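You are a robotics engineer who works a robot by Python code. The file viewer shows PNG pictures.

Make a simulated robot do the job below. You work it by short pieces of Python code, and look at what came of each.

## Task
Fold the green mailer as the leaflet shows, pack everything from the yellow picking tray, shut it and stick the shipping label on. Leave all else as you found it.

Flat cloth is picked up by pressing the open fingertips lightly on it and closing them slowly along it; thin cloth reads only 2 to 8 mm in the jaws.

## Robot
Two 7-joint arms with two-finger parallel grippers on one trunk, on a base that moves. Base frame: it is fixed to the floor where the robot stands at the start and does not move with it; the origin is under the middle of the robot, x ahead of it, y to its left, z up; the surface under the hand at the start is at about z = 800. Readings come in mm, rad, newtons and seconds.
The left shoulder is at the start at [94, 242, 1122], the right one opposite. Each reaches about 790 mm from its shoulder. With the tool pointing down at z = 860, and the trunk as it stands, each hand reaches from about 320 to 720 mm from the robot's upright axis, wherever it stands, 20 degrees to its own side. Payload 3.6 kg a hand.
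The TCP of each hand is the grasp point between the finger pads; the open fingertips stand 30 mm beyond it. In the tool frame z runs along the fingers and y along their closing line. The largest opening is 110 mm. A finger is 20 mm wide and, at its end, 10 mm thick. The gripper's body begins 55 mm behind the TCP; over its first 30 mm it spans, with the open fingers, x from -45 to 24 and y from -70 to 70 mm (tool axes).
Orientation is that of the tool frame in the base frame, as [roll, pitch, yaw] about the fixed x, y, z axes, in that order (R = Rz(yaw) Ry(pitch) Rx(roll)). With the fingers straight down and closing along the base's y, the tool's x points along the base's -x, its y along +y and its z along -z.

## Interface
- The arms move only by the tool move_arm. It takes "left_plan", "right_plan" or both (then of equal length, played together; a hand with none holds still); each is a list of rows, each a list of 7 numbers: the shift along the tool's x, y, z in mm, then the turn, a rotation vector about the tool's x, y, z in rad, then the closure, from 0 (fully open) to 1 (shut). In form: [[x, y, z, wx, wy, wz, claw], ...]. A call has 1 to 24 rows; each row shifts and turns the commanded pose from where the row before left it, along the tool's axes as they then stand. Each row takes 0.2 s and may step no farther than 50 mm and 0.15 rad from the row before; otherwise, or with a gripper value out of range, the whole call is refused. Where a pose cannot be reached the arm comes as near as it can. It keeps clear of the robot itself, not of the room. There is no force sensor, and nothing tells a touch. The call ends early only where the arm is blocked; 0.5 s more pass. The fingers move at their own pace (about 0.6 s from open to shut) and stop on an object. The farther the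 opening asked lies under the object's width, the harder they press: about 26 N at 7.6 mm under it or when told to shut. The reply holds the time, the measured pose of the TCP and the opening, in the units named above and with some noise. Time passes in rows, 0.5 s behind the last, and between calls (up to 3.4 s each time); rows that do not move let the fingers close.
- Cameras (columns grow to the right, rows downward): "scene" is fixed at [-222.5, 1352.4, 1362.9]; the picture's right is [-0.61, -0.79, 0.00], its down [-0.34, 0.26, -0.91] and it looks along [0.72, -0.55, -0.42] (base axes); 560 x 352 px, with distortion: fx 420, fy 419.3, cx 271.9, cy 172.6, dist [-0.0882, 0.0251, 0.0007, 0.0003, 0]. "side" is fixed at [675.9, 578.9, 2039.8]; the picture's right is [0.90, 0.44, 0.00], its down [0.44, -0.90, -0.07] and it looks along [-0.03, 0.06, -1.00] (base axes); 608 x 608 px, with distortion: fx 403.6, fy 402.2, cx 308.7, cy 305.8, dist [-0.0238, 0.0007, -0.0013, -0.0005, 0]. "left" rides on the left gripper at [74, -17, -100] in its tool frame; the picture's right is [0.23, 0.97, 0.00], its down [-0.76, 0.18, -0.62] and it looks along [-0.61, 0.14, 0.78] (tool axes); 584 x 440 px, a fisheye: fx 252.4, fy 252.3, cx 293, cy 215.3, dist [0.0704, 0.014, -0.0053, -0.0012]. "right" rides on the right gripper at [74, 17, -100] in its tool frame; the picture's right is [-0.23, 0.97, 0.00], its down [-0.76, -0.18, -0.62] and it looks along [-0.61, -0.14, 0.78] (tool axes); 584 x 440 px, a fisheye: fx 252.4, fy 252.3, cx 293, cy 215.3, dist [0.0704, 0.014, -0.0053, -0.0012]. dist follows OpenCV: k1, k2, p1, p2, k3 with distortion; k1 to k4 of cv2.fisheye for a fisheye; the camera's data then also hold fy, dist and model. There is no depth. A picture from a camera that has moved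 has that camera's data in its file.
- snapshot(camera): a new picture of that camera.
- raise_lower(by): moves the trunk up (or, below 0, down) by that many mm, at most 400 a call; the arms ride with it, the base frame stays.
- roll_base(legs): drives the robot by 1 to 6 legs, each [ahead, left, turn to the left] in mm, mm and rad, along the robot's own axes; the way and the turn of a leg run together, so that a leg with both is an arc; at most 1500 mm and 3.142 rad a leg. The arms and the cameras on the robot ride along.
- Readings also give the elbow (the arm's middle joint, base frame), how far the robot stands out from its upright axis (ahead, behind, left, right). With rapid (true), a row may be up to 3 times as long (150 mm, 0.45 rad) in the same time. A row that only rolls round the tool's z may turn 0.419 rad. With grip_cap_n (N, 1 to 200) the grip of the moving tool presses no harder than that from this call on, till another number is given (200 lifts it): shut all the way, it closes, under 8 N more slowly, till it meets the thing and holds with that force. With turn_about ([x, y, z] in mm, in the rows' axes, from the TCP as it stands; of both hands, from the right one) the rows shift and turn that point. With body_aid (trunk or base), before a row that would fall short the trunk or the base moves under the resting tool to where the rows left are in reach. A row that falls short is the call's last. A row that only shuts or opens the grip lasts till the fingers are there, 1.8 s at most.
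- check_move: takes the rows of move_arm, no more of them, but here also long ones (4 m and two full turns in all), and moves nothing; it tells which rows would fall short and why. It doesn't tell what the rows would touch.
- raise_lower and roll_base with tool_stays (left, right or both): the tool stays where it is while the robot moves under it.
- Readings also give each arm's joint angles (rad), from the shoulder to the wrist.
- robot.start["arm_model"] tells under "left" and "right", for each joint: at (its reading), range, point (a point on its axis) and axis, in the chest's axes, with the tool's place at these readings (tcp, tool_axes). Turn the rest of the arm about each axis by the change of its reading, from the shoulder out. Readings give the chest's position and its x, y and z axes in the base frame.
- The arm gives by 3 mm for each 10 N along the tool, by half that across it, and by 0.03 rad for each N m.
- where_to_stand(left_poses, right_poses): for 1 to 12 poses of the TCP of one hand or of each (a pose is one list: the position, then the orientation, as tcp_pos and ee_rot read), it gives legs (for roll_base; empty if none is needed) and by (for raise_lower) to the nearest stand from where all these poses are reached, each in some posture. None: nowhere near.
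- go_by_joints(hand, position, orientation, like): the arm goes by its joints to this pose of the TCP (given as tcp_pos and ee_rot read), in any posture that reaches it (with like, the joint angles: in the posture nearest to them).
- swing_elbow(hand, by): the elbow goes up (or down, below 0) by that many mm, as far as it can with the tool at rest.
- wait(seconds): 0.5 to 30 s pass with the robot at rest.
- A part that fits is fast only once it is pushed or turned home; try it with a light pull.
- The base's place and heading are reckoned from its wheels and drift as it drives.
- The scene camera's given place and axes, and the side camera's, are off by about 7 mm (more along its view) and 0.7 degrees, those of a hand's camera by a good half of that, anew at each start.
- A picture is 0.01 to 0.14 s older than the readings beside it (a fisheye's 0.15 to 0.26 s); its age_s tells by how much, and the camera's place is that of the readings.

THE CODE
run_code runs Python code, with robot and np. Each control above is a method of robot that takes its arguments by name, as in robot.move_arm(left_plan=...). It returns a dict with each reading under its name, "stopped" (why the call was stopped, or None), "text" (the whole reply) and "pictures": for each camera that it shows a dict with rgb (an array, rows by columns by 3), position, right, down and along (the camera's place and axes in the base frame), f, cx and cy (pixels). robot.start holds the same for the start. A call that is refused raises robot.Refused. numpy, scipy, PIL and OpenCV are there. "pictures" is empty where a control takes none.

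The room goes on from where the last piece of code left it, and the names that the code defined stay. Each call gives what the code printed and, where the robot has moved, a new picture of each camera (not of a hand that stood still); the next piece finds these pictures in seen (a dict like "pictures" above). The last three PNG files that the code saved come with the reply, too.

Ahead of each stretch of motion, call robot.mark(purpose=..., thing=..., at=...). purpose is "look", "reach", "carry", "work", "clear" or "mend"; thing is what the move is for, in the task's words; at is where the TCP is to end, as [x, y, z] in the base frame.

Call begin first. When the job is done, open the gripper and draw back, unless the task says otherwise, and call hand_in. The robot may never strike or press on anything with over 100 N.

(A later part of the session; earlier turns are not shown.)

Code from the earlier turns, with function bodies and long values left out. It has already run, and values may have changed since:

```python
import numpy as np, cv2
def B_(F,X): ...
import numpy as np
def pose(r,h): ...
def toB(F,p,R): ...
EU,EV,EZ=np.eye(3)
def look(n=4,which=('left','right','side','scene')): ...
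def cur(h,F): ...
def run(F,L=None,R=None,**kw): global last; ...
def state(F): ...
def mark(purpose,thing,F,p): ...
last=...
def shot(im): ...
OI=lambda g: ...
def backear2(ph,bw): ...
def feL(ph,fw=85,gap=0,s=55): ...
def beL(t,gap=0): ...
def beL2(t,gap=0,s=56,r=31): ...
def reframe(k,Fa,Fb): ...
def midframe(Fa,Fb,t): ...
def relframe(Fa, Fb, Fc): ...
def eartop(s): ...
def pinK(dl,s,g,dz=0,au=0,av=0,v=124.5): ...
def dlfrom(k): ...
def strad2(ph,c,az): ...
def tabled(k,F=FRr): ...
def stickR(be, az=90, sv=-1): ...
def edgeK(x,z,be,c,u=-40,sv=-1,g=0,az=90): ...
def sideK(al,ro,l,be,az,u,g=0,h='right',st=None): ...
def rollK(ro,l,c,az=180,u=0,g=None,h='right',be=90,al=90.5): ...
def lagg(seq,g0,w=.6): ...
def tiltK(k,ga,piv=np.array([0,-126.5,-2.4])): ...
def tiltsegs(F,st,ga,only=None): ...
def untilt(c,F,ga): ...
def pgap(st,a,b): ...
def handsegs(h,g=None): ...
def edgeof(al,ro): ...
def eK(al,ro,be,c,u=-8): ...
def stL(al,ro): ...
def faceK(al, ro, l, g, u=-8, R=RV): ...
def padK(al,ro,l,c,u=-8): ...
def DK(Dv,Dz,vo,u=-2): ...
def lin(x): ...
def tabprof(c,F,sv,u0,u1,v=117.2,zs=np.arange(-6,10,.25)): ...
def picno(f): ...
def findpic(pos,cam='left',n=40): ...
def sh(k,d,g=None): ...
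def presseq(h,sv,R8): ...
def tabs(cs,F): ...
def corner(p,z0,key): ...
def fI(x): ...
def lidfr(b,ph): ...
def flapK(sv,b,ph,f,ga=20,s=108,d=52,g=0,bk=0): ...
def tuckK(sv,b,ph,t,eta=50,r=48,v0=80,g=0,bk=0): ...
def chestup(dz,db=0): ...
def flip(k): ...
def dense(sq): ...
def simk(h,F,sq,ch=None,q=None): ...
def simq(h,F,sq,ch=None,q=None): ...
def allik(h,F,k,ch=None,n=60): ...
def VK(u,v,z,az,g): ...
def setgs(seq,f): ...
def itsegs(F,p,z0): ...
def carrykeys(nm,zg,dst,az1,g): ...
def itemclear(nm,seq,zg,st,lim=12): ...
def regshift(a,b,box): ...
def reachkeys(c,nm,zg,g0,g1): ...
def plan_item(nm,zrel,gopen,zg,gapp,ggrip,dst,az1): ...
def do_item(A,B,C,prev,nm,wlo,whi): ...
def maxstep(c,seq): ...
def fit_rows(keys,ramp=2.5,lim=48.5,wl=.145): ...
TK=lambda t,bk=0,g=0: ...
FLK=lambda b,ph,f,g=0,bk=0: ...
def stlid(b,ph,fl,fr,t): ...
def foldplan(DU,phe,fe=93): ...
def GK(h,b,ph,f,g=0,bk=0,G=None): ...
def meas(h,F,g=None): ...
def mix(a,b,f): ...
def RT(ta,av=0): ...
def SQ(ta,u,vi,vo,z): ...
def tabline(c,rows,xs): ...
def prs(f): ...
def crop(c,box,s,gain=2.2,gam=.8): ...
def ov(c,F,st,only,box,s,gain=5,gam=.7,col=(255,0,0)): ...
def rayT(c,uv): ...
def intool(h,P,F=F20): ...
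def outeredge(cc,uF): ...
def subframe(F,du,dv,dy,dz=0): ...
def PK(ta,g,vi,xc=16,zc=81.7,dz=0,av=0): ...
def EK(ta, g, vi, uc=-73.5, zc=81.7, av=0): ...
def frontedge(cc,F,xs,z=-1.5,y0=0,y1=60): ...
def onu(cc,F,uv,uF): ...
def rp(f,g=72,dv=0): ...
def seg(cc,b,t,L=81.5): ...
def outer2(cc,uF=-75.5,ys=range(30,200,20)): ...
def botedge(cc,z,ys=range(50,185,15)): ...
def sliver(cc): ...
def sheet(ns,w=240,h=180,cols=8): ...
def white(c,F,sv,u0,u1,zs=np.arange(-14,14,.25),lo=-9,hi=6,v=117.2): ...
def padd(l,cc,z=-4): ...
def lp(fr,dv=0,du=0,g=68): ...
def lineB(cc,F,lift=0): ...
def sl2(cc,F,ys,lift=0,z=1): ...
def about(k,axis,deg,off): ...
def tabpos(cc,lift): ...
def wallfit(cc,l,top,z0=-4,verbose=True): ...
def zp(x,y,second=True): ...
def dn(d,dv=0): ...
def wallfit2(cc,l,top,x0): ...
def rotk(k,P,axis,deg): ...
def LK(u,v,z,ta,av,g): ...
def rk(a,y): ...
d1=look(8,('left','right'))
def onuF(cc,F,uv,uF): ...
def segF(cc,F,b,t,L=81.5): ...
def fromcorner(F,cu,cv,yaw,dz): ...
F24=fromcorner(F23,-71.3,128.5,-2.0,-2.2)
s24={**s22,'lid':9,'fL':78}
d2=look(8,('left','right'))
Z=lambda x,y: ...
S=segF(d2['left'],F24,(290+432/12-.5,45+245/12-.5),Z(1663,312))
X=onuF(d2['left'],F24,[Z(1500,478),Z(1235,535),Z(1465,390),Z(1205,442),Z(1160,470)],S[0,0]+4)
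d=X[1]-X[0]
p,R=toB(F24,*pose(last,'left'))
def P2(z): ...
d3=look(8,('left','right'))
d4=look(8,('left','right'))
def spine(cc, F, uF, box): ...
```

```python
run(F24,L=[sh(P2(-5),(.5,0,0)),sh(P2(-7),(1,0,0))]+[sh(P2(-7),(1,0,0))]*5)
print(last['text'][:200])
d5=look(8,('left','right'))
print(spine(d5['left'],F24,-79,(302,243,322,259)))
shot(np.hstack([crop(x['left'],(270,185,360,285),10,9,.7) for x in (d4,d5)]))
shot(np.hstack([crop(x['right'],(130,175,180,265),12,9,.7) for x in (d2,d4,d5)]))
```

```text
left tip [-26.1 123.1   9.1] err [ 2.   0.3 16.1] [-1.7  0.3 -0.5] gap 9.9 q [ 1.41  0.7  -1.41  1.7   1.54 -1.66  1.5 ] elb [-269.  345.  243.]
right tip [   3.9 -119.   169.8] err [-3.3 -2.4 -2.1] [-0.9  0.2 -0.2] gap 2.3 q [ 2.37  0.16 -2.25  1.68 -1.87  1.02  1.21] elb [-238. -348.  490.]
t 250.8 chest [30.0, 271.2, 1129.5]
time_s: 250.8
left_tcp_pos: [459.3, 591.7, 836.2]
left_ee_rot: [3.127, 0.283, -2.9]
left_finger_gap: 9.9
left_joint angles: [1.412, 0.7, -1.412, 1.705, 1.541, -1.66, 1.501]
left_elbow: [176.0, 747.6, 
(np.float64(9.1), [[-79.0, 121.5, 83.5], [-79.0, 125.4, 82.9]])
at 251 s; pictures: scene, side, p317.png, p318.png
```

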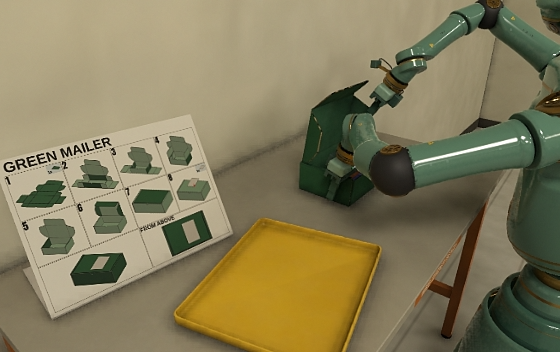

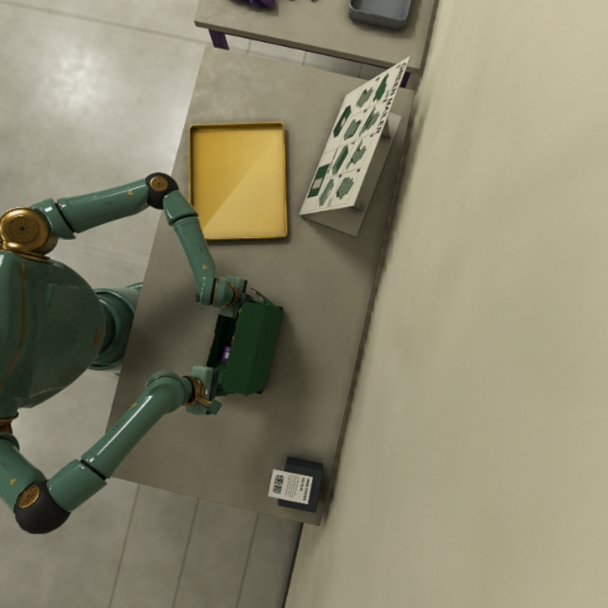

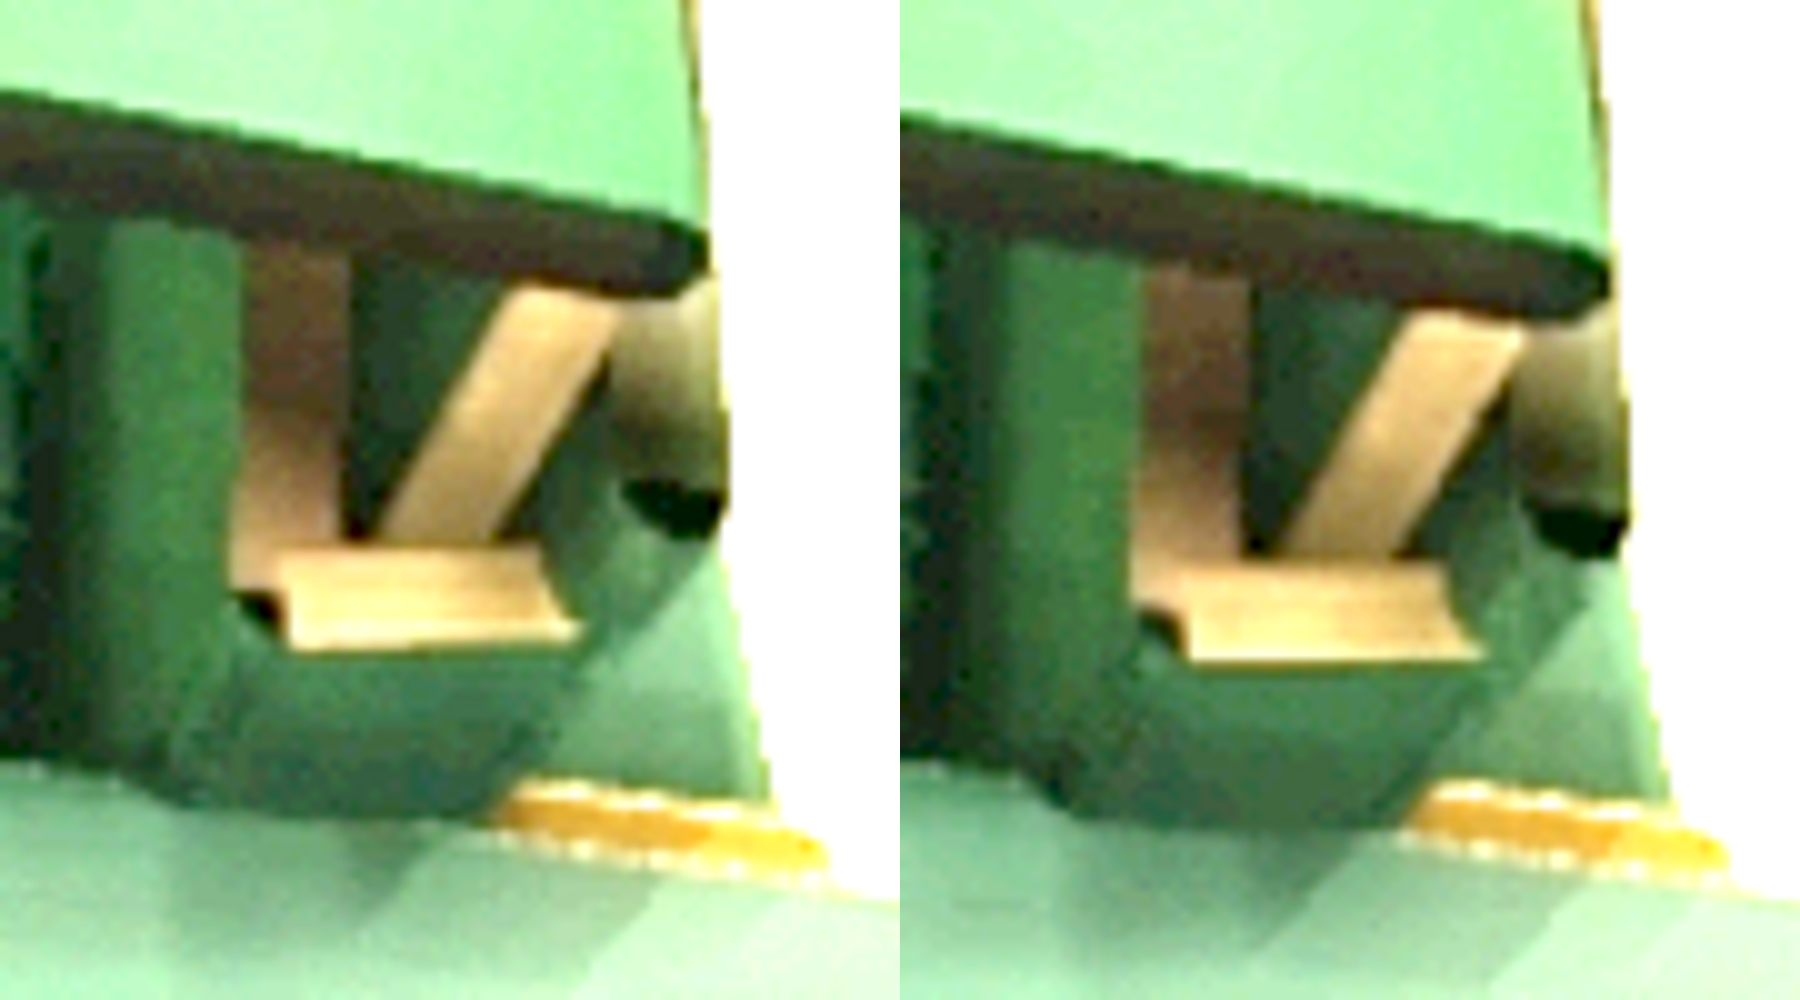

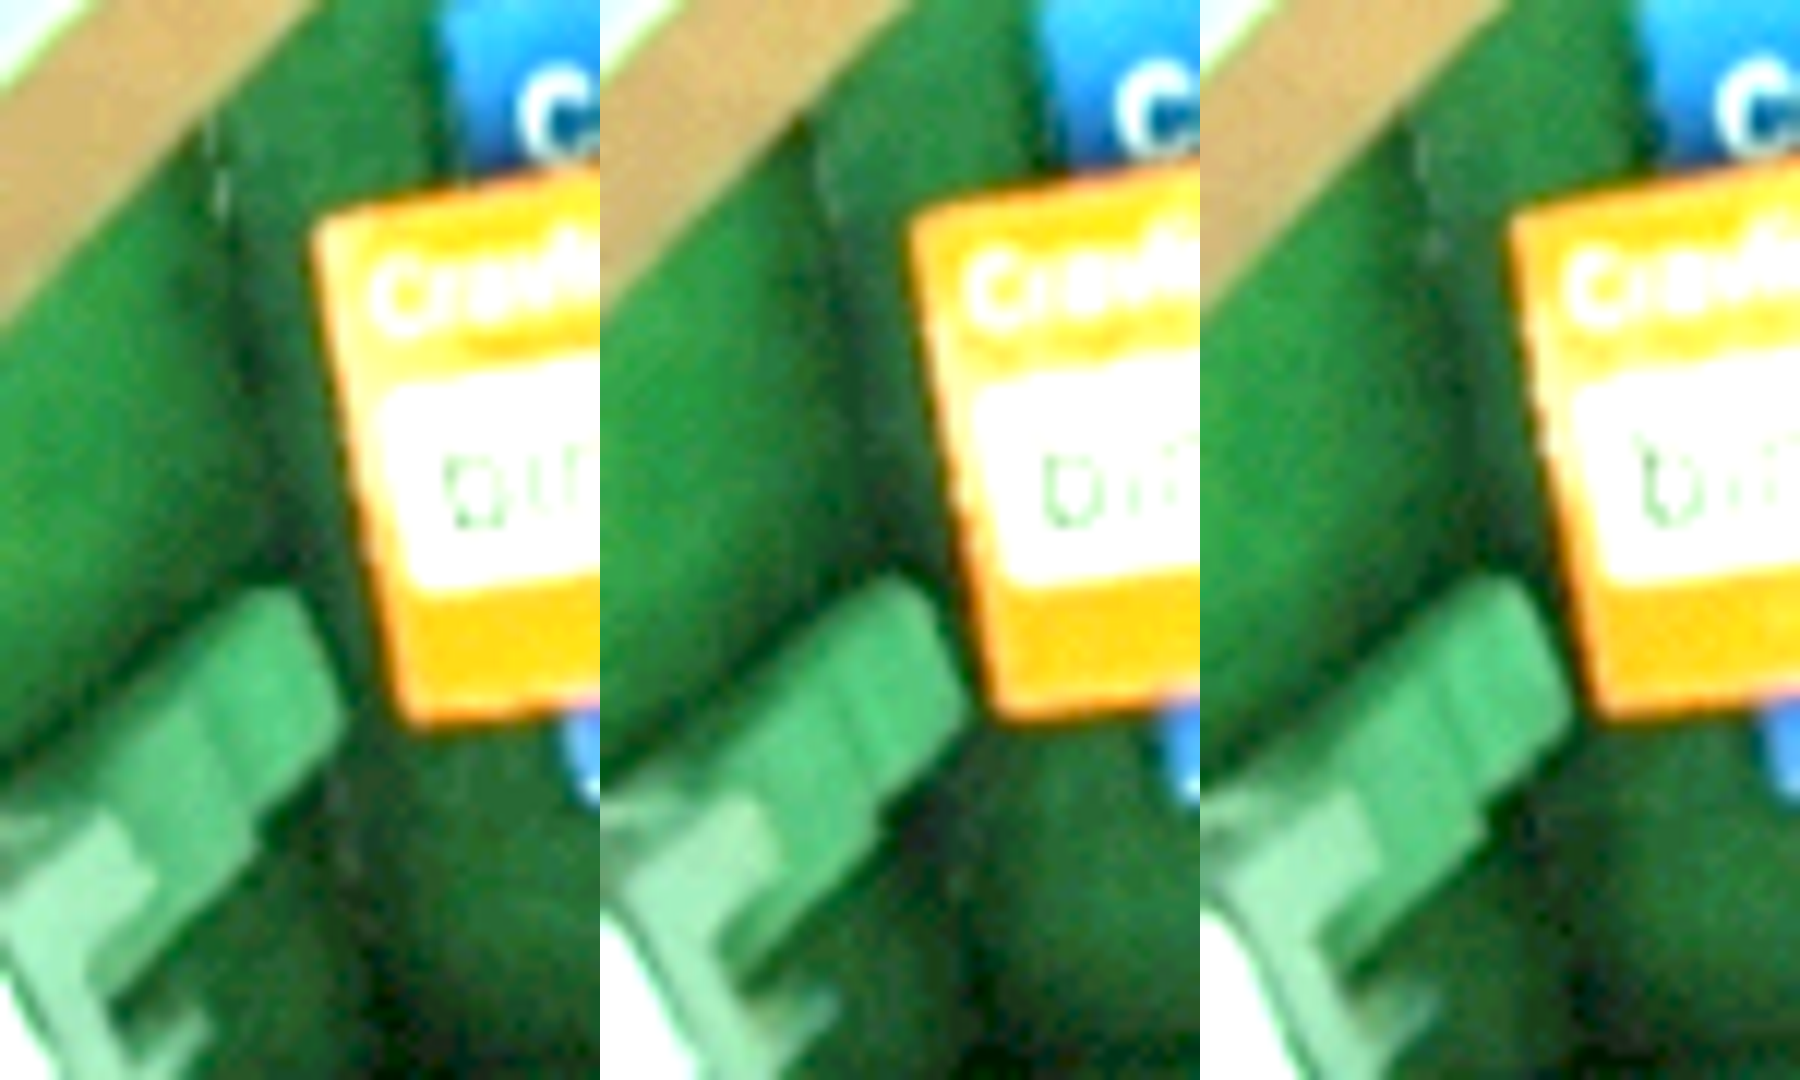

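```python
k5=cur('left',F24); ro=(24,-2,-55)
def q5(a,g,dz): k=about(k5,EU,a,ro); return sh(k,(0,0,dz),g)
run(F24,L=[q5(0,22,1),q5(0,34,2),q5(2,34,2),q5(4,34,2),q5(4,34,2),q5(4,34,2),q5(4,34,2)])
d6=look(8,('left','right'))
shot(np.hstack([crop(x['left'],(270,185,360,285),10,9,.7) for x in (d5,d6)]))
shot(np.hstack([crop(x['right'],(130,175,180,265),12,9,.7) for x in (d2,d5,d6)]))
shot(cv2.resize(crop(d6['left'],(0,0,584,440),1,4,.7),None,fx=2.2,fy=2.2,interpolation=cv2.INTER_CUBIC))
```

```text
left tip [-26.4 125.4  10.6] err [ 1.8 -2.7 15.2] [-1.5  0.5 -0.1] gap 34.7 q [ 1.43  0.67 -1.44  1.7   1.54 -1.73  1.55] elb [-262.  338.  242.]
right tip [   5.8 -118.5  171.1] err [-1.6 -2.1 -0.9] [-0.9 -0.   0. ] gap 2.3 q [ 2.38  0.16 -2.25  1.68 -1.87  1.02  1.21] elb [-242. -346.  491.]
t 252.3 chest [30.5, 272.2, 1129.9]
at 252 s; pictures: scene, left, side, p319.png, p320.png, p321.png
```

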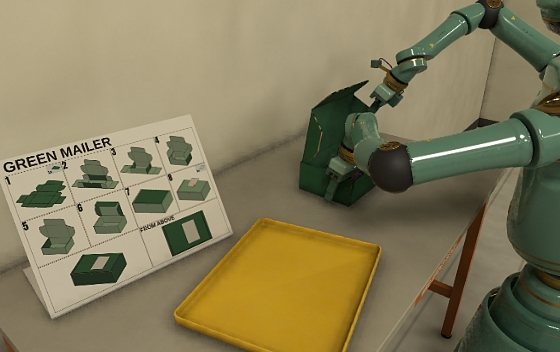

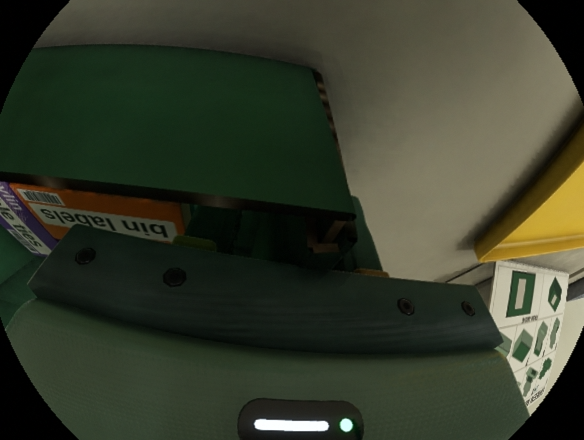

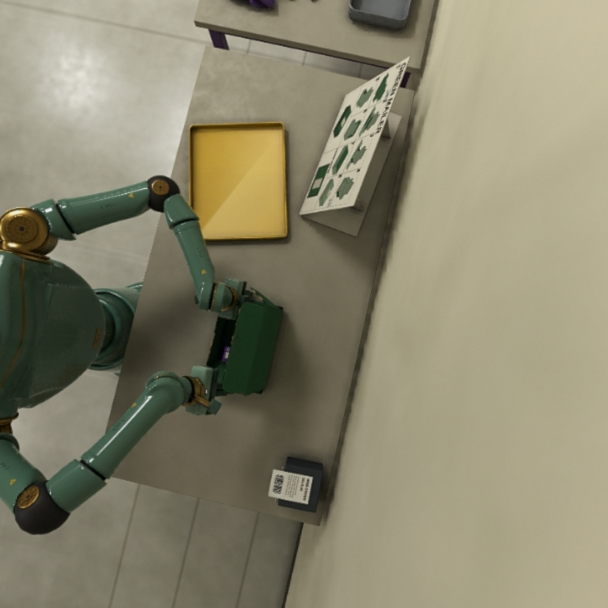

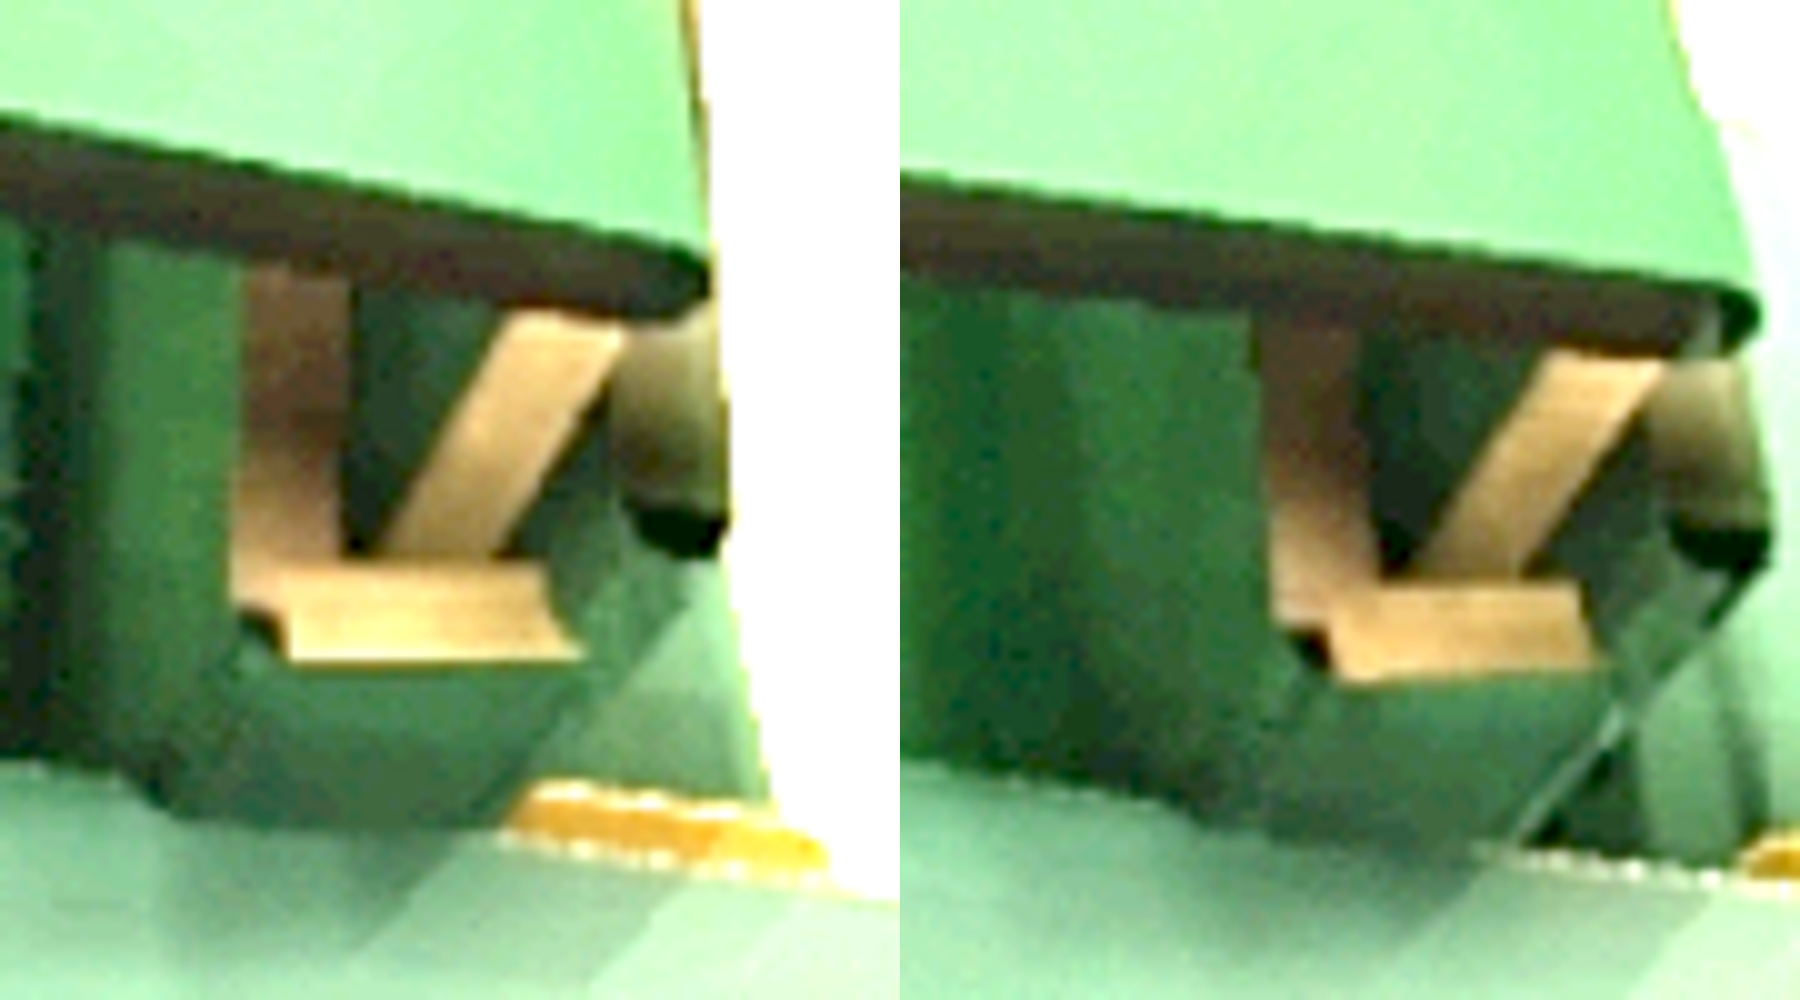

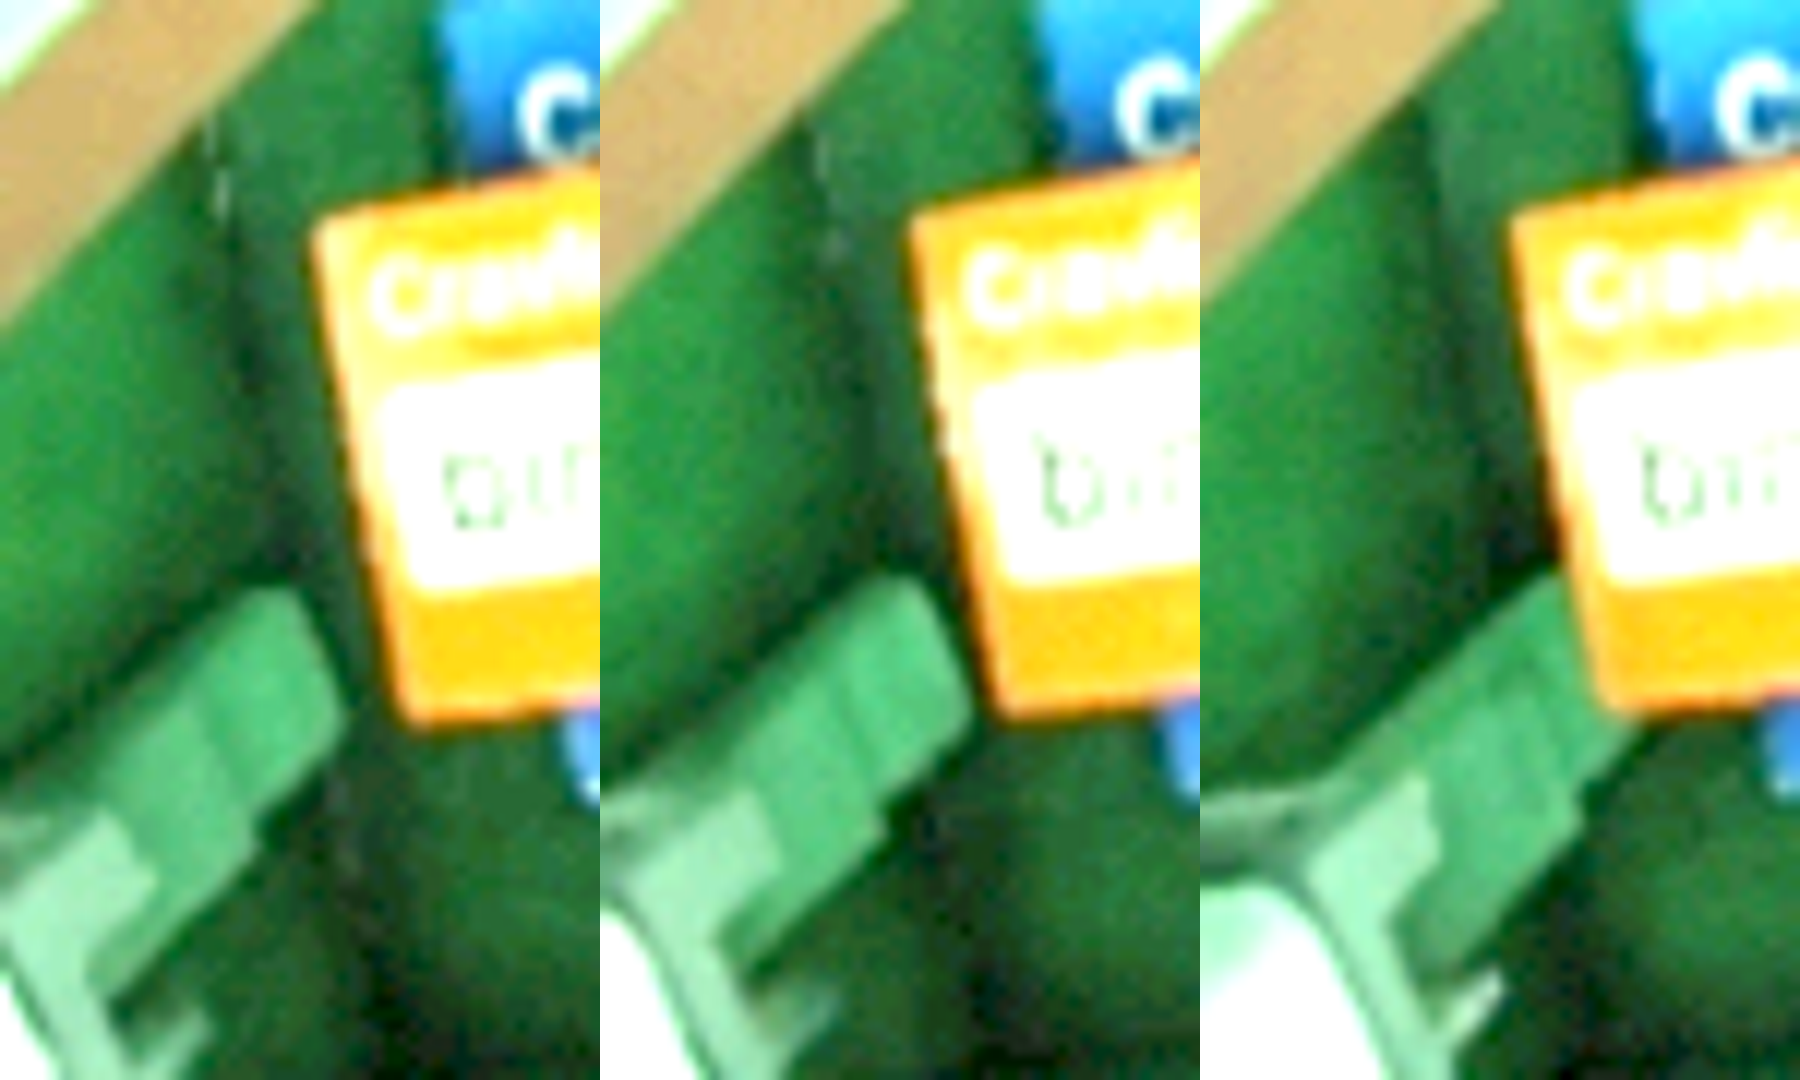

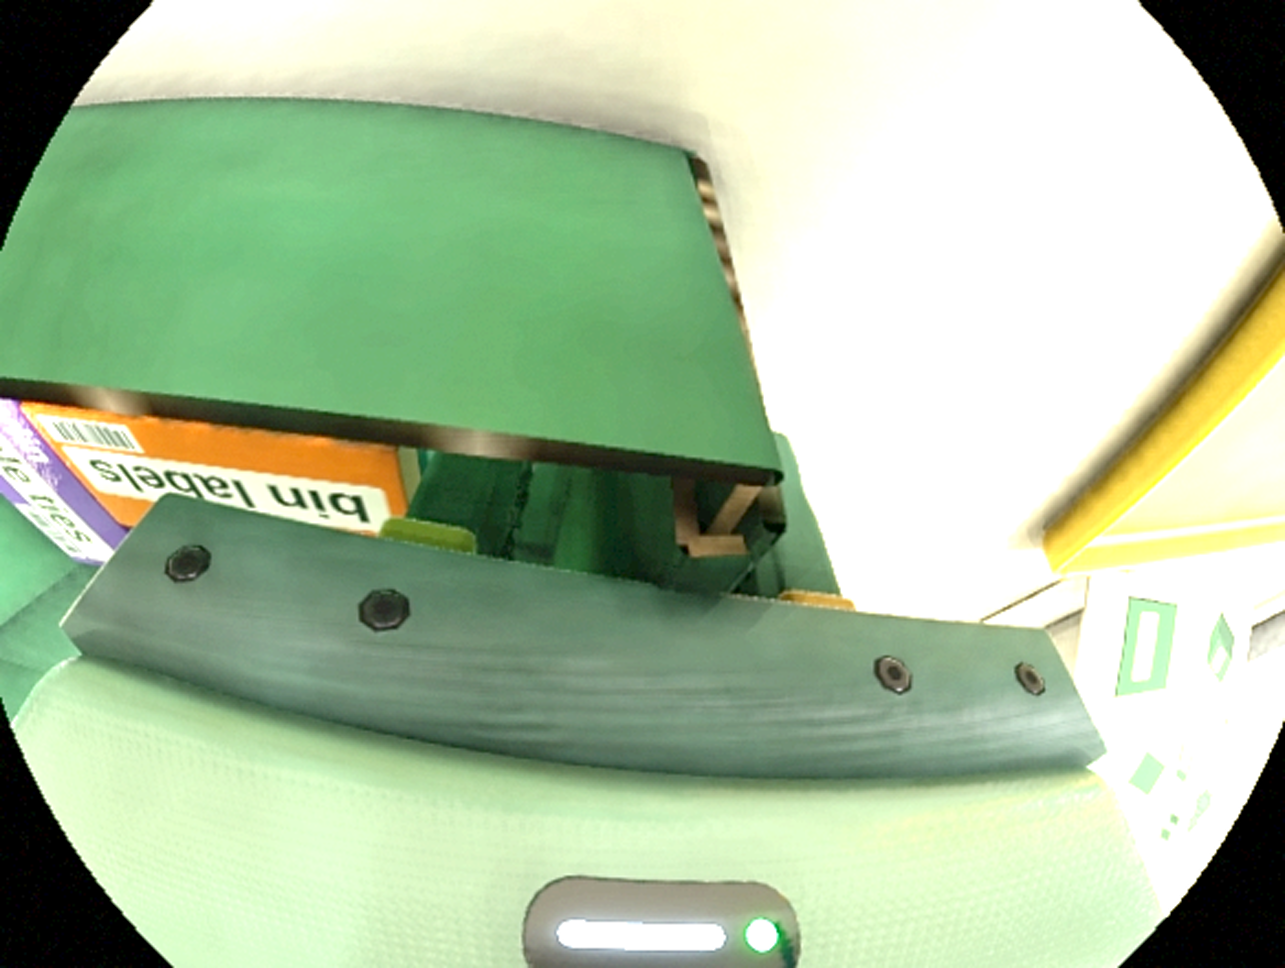

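```python
k6=cur('left',F24); up=LK(-27,124.5,17,16.5,-3.5,34)
mark('clear','left wall',F24,up[0])
run(F24,L=[mix(k6,up,.35),mix(k6,up,.75),up,up,up])
d7=look(12,('left','right'))
shot(np.hstack([crop(x['left'],(270,175,370,285),9,9,.7) for x in (d6,d7)]))
shot(np.hstack([crop(x['right'],(95,175,180,265),7,8,.7) for x in (d1,d6,d7)]))
shot(cv2.resize(crop(d7['left'],(0,0,584,440),1,4,.7),None,fx=2.2,fy=2.2,interpolation=cv2.INTER_CUBIC))
```

```text
left tip [-27.4 124.4  17.5] err [-0.4  0.1  0.5] [-0.4 -0.1  0. ] gap 33.9 q [ 1.44  0.69 -1.43  1.73  1.56 -1.72  1.56] elb [-267.  340.  244.]
right tip [   4.4 -115.1  171.9] err [-3.   1.1 -0.1] [-0.6  0.1  0.3] gap 2.3 q [ 2.38  0.17 -2.25  1.69 -1.87  1.02  1.21] elb [-243. -347.  487.]
t 253.4 chest [31.3, 273.5, 1128.8]
at 253 s; pictures: scene, left, side, p322.png, p323.png, p324.png
```

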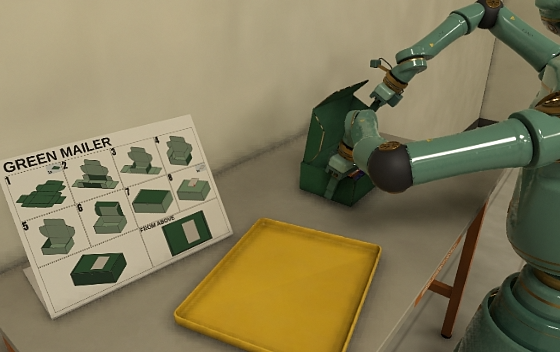

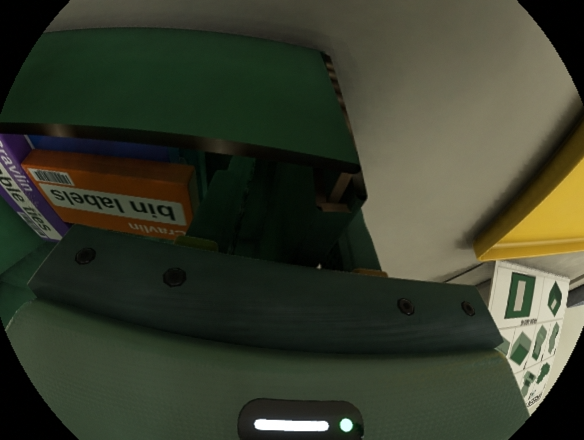

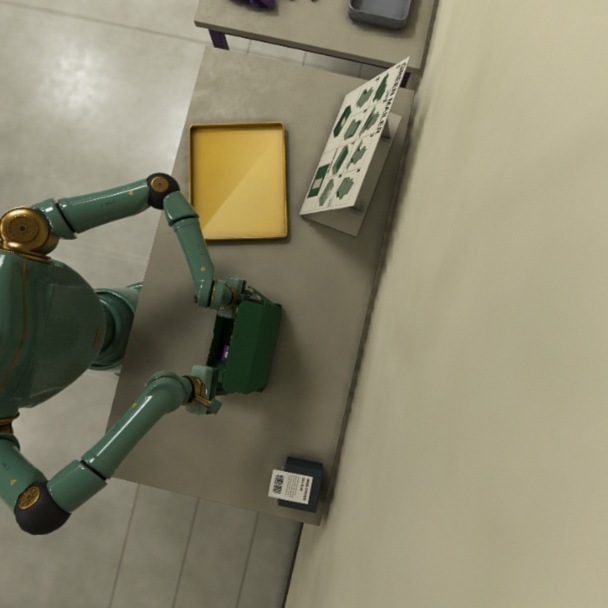

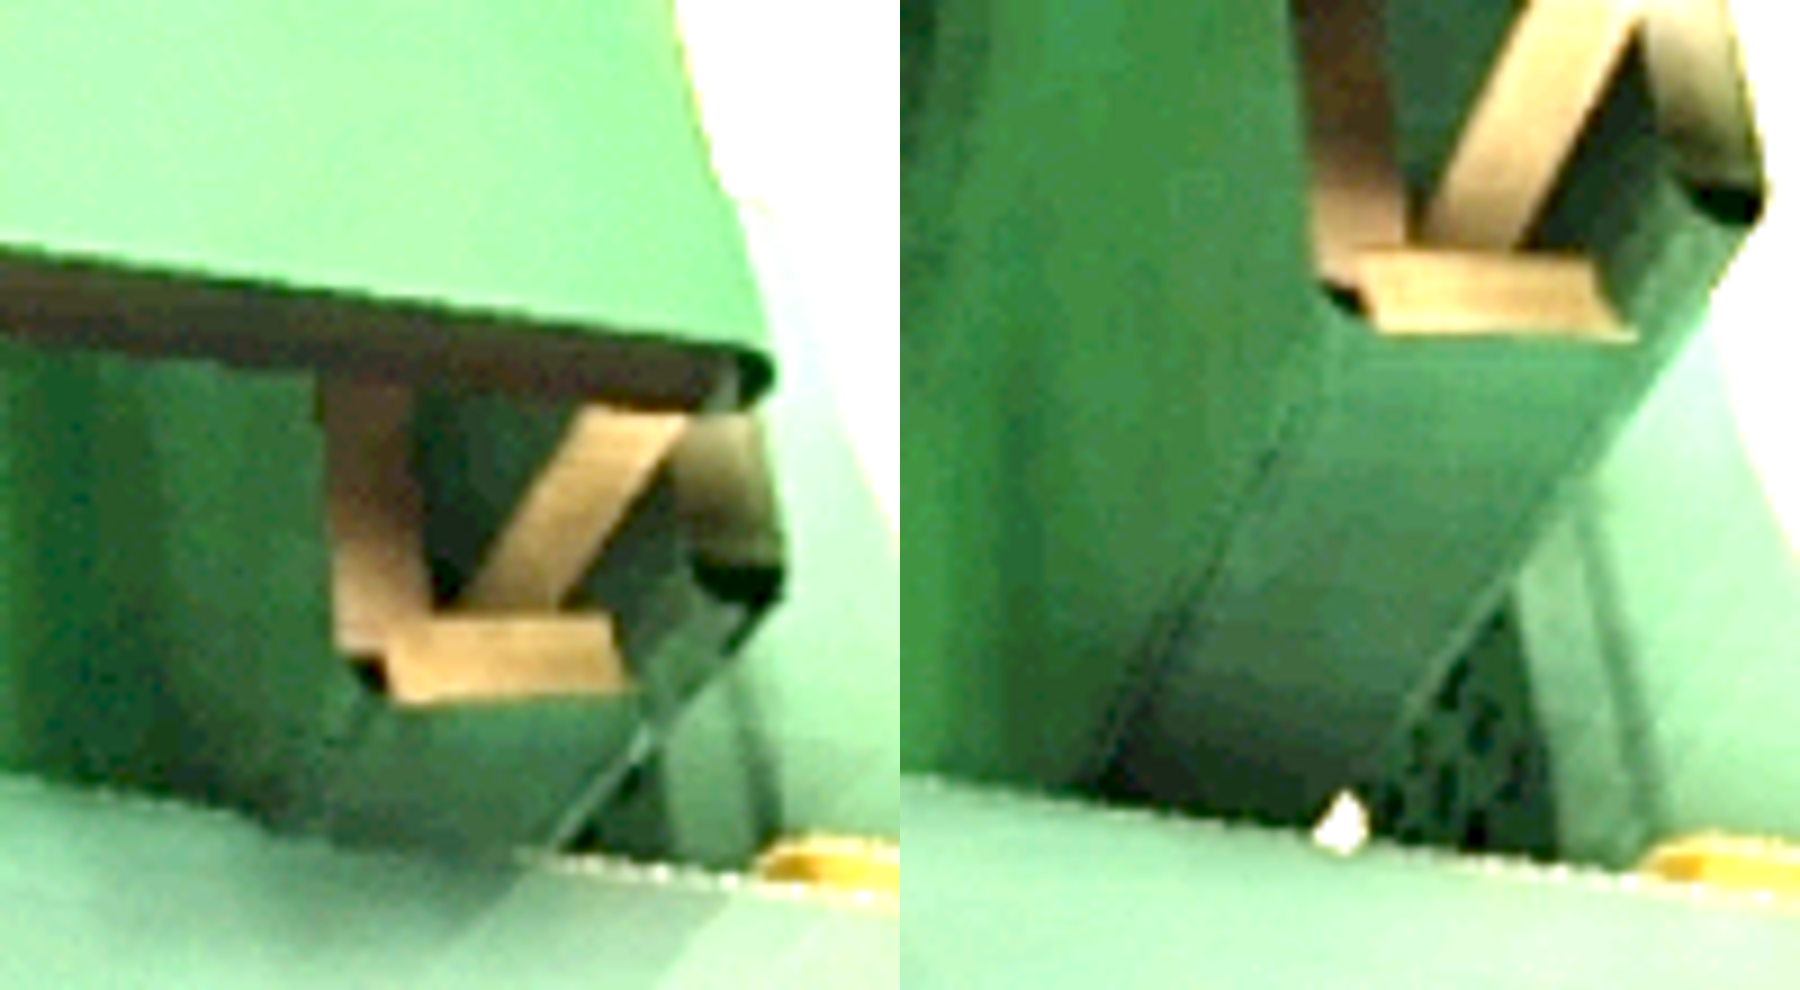

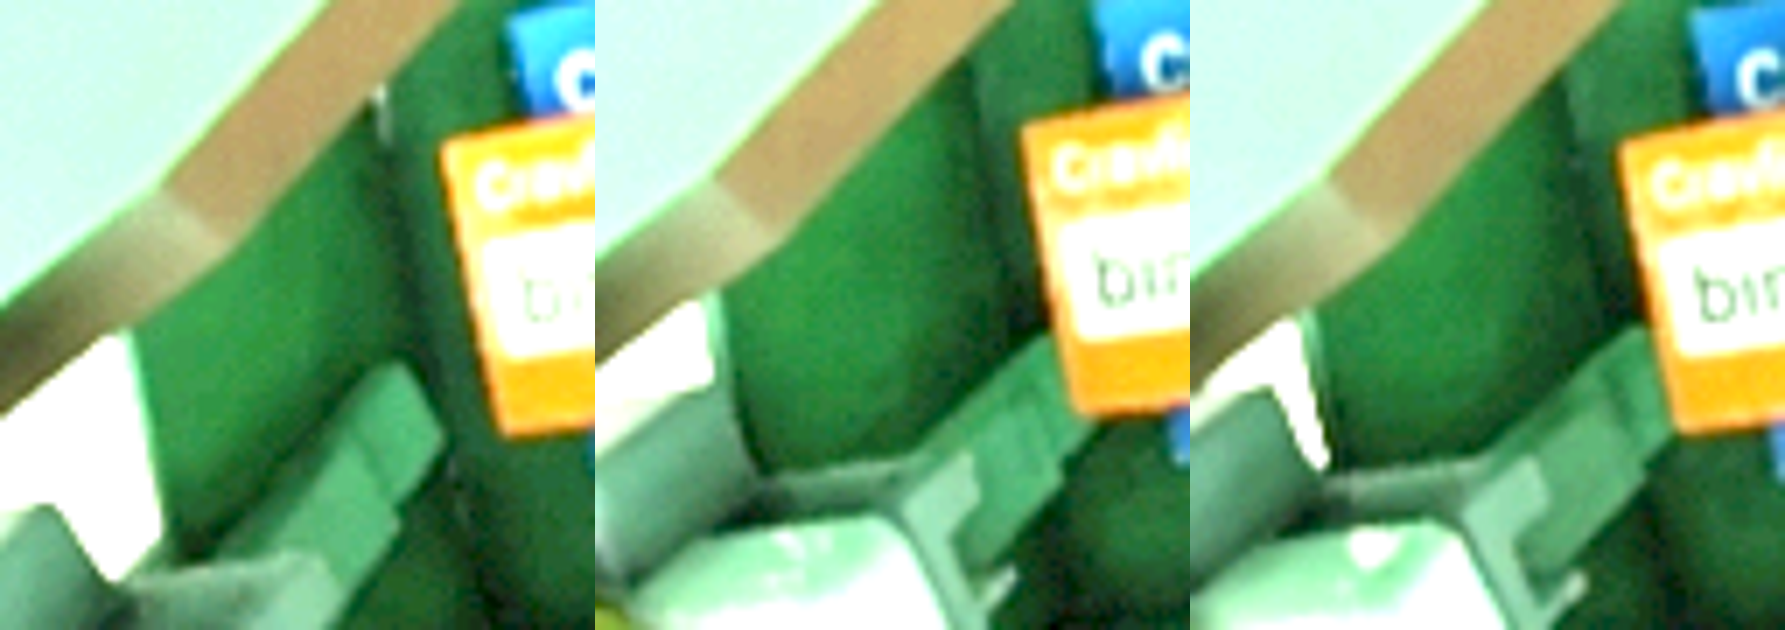

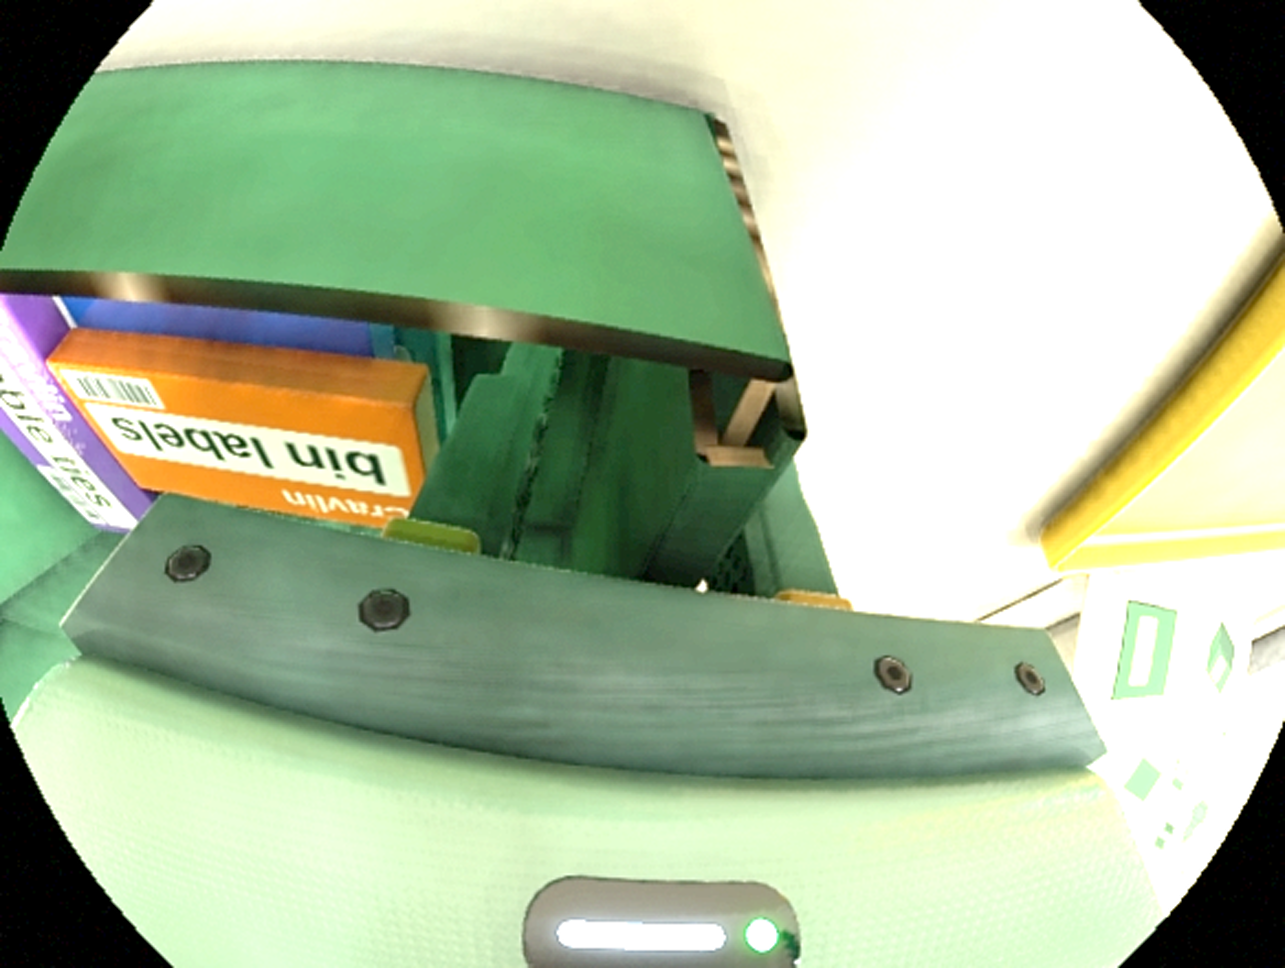

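```python
import inspect
e1=look(4)
state(F24)
shot(crop(e1['left'],(0,0,584,440),2,2.2,.8))
shot(crop(e1['right'],(0,0,584,440),2,2.2,.8))
shot(crop(e1['side'],(100,100,500,500),2.5,1.3,.8))
```

```text
left tip [-27.4 124.4  17.5] err [-0.4  0.1  0.5] [-0.4 -0.1  0. ] gap 33.9 q [ 1.44  0.69 -1.43  1.73  1.56 -1.72  1.56] elb [-267.  340.  244.]
right tip [   4.4 -115.1  171.9] err [-3.   1.1 -0.1] [-0.6  0.1  0.3] gap 2.3 q [ 2.38  0.17 -2.25  1.69 -1.87  1.02  1.21] elb [-243. -347.  487.]
t 253.4 chest [31.3, 273.5, 1128.8]
at 253 s; pictures: p325.png, p326.png, p327.png
```

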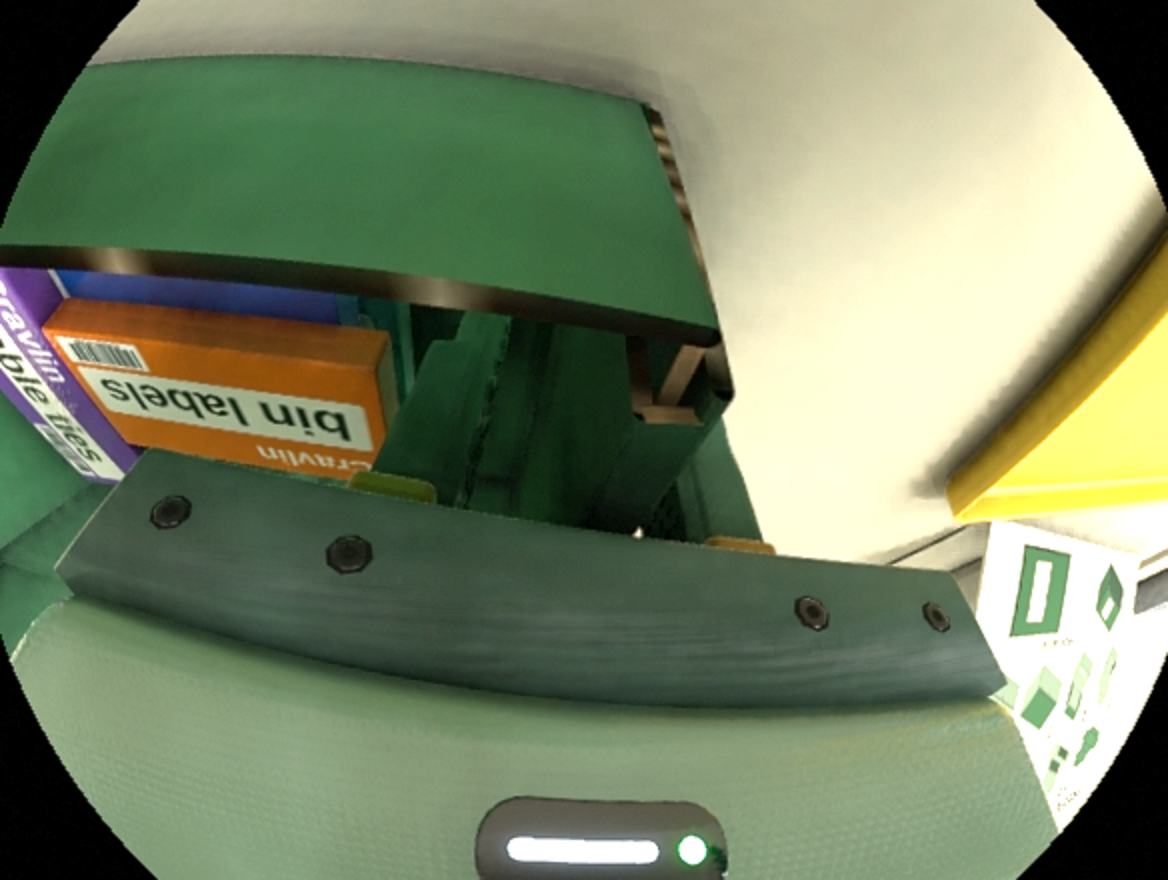

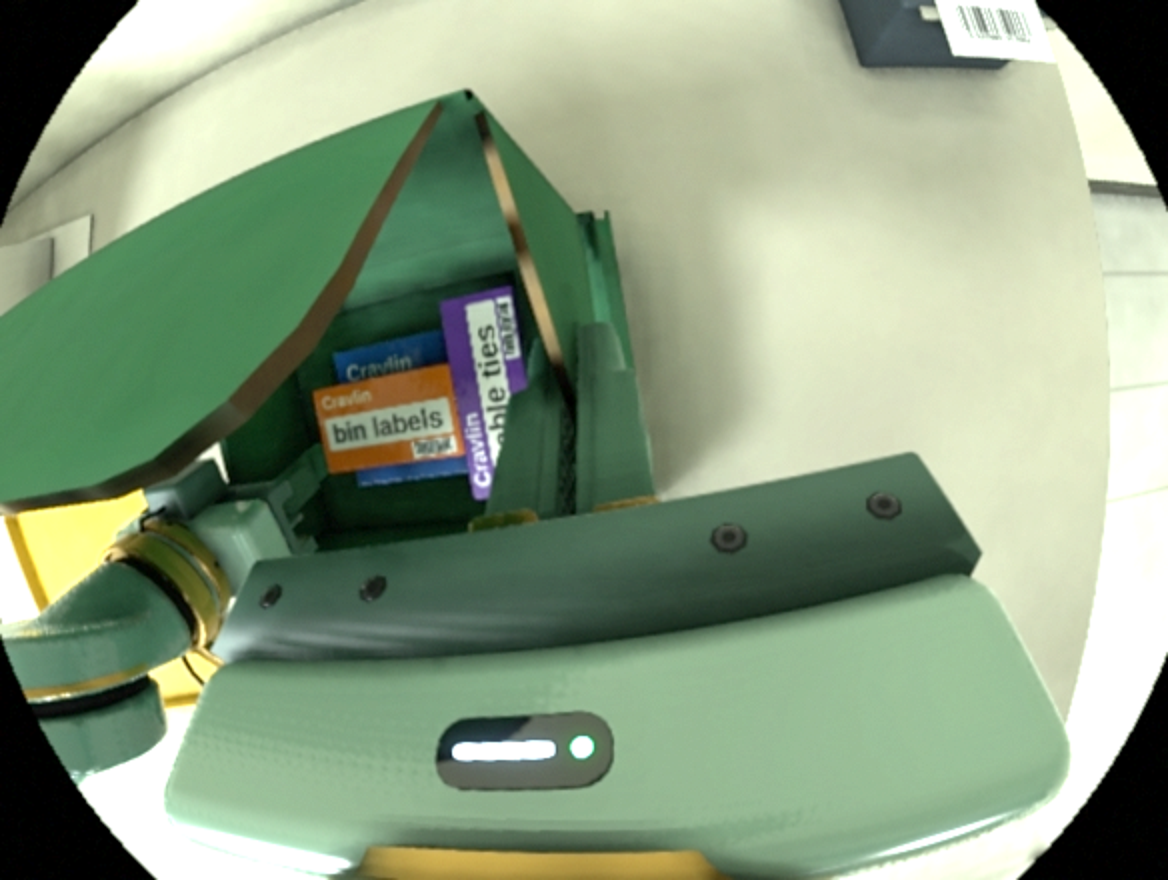

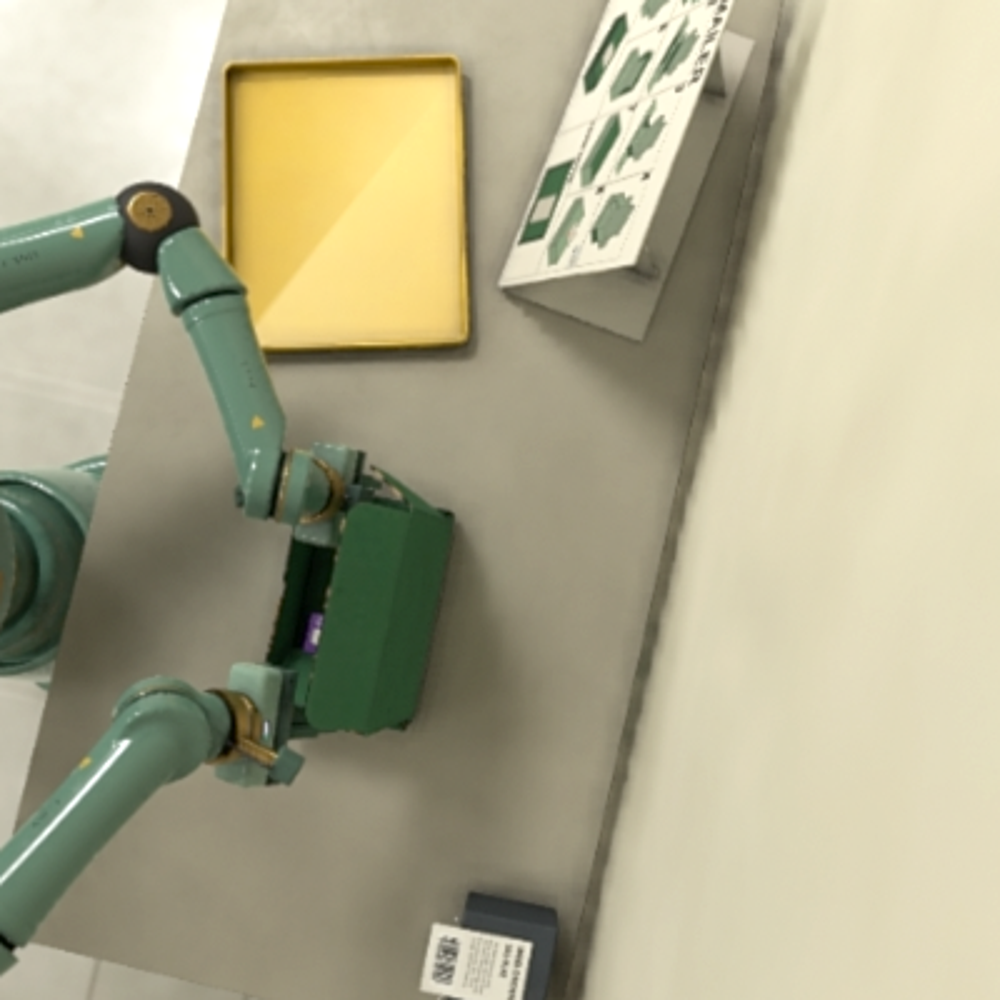

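```python
s25={**s24,'fL':65,'aL':82,'iL':98,'aR':68,'iR':112}
shot(ov(e1['right'],F24,s25,None,(60,20,400,300),5,2.5,.7))
shot(ov(e1['left'],F24,s25,None,(0,0,420,300),4,2.5,.7))
shot(ov(e1['side'],F24,s25,None,(185,275,305,415),9,2.,.7))
```

```text
at 253 s; pictures: p328.png, p329.png, p330.png
```

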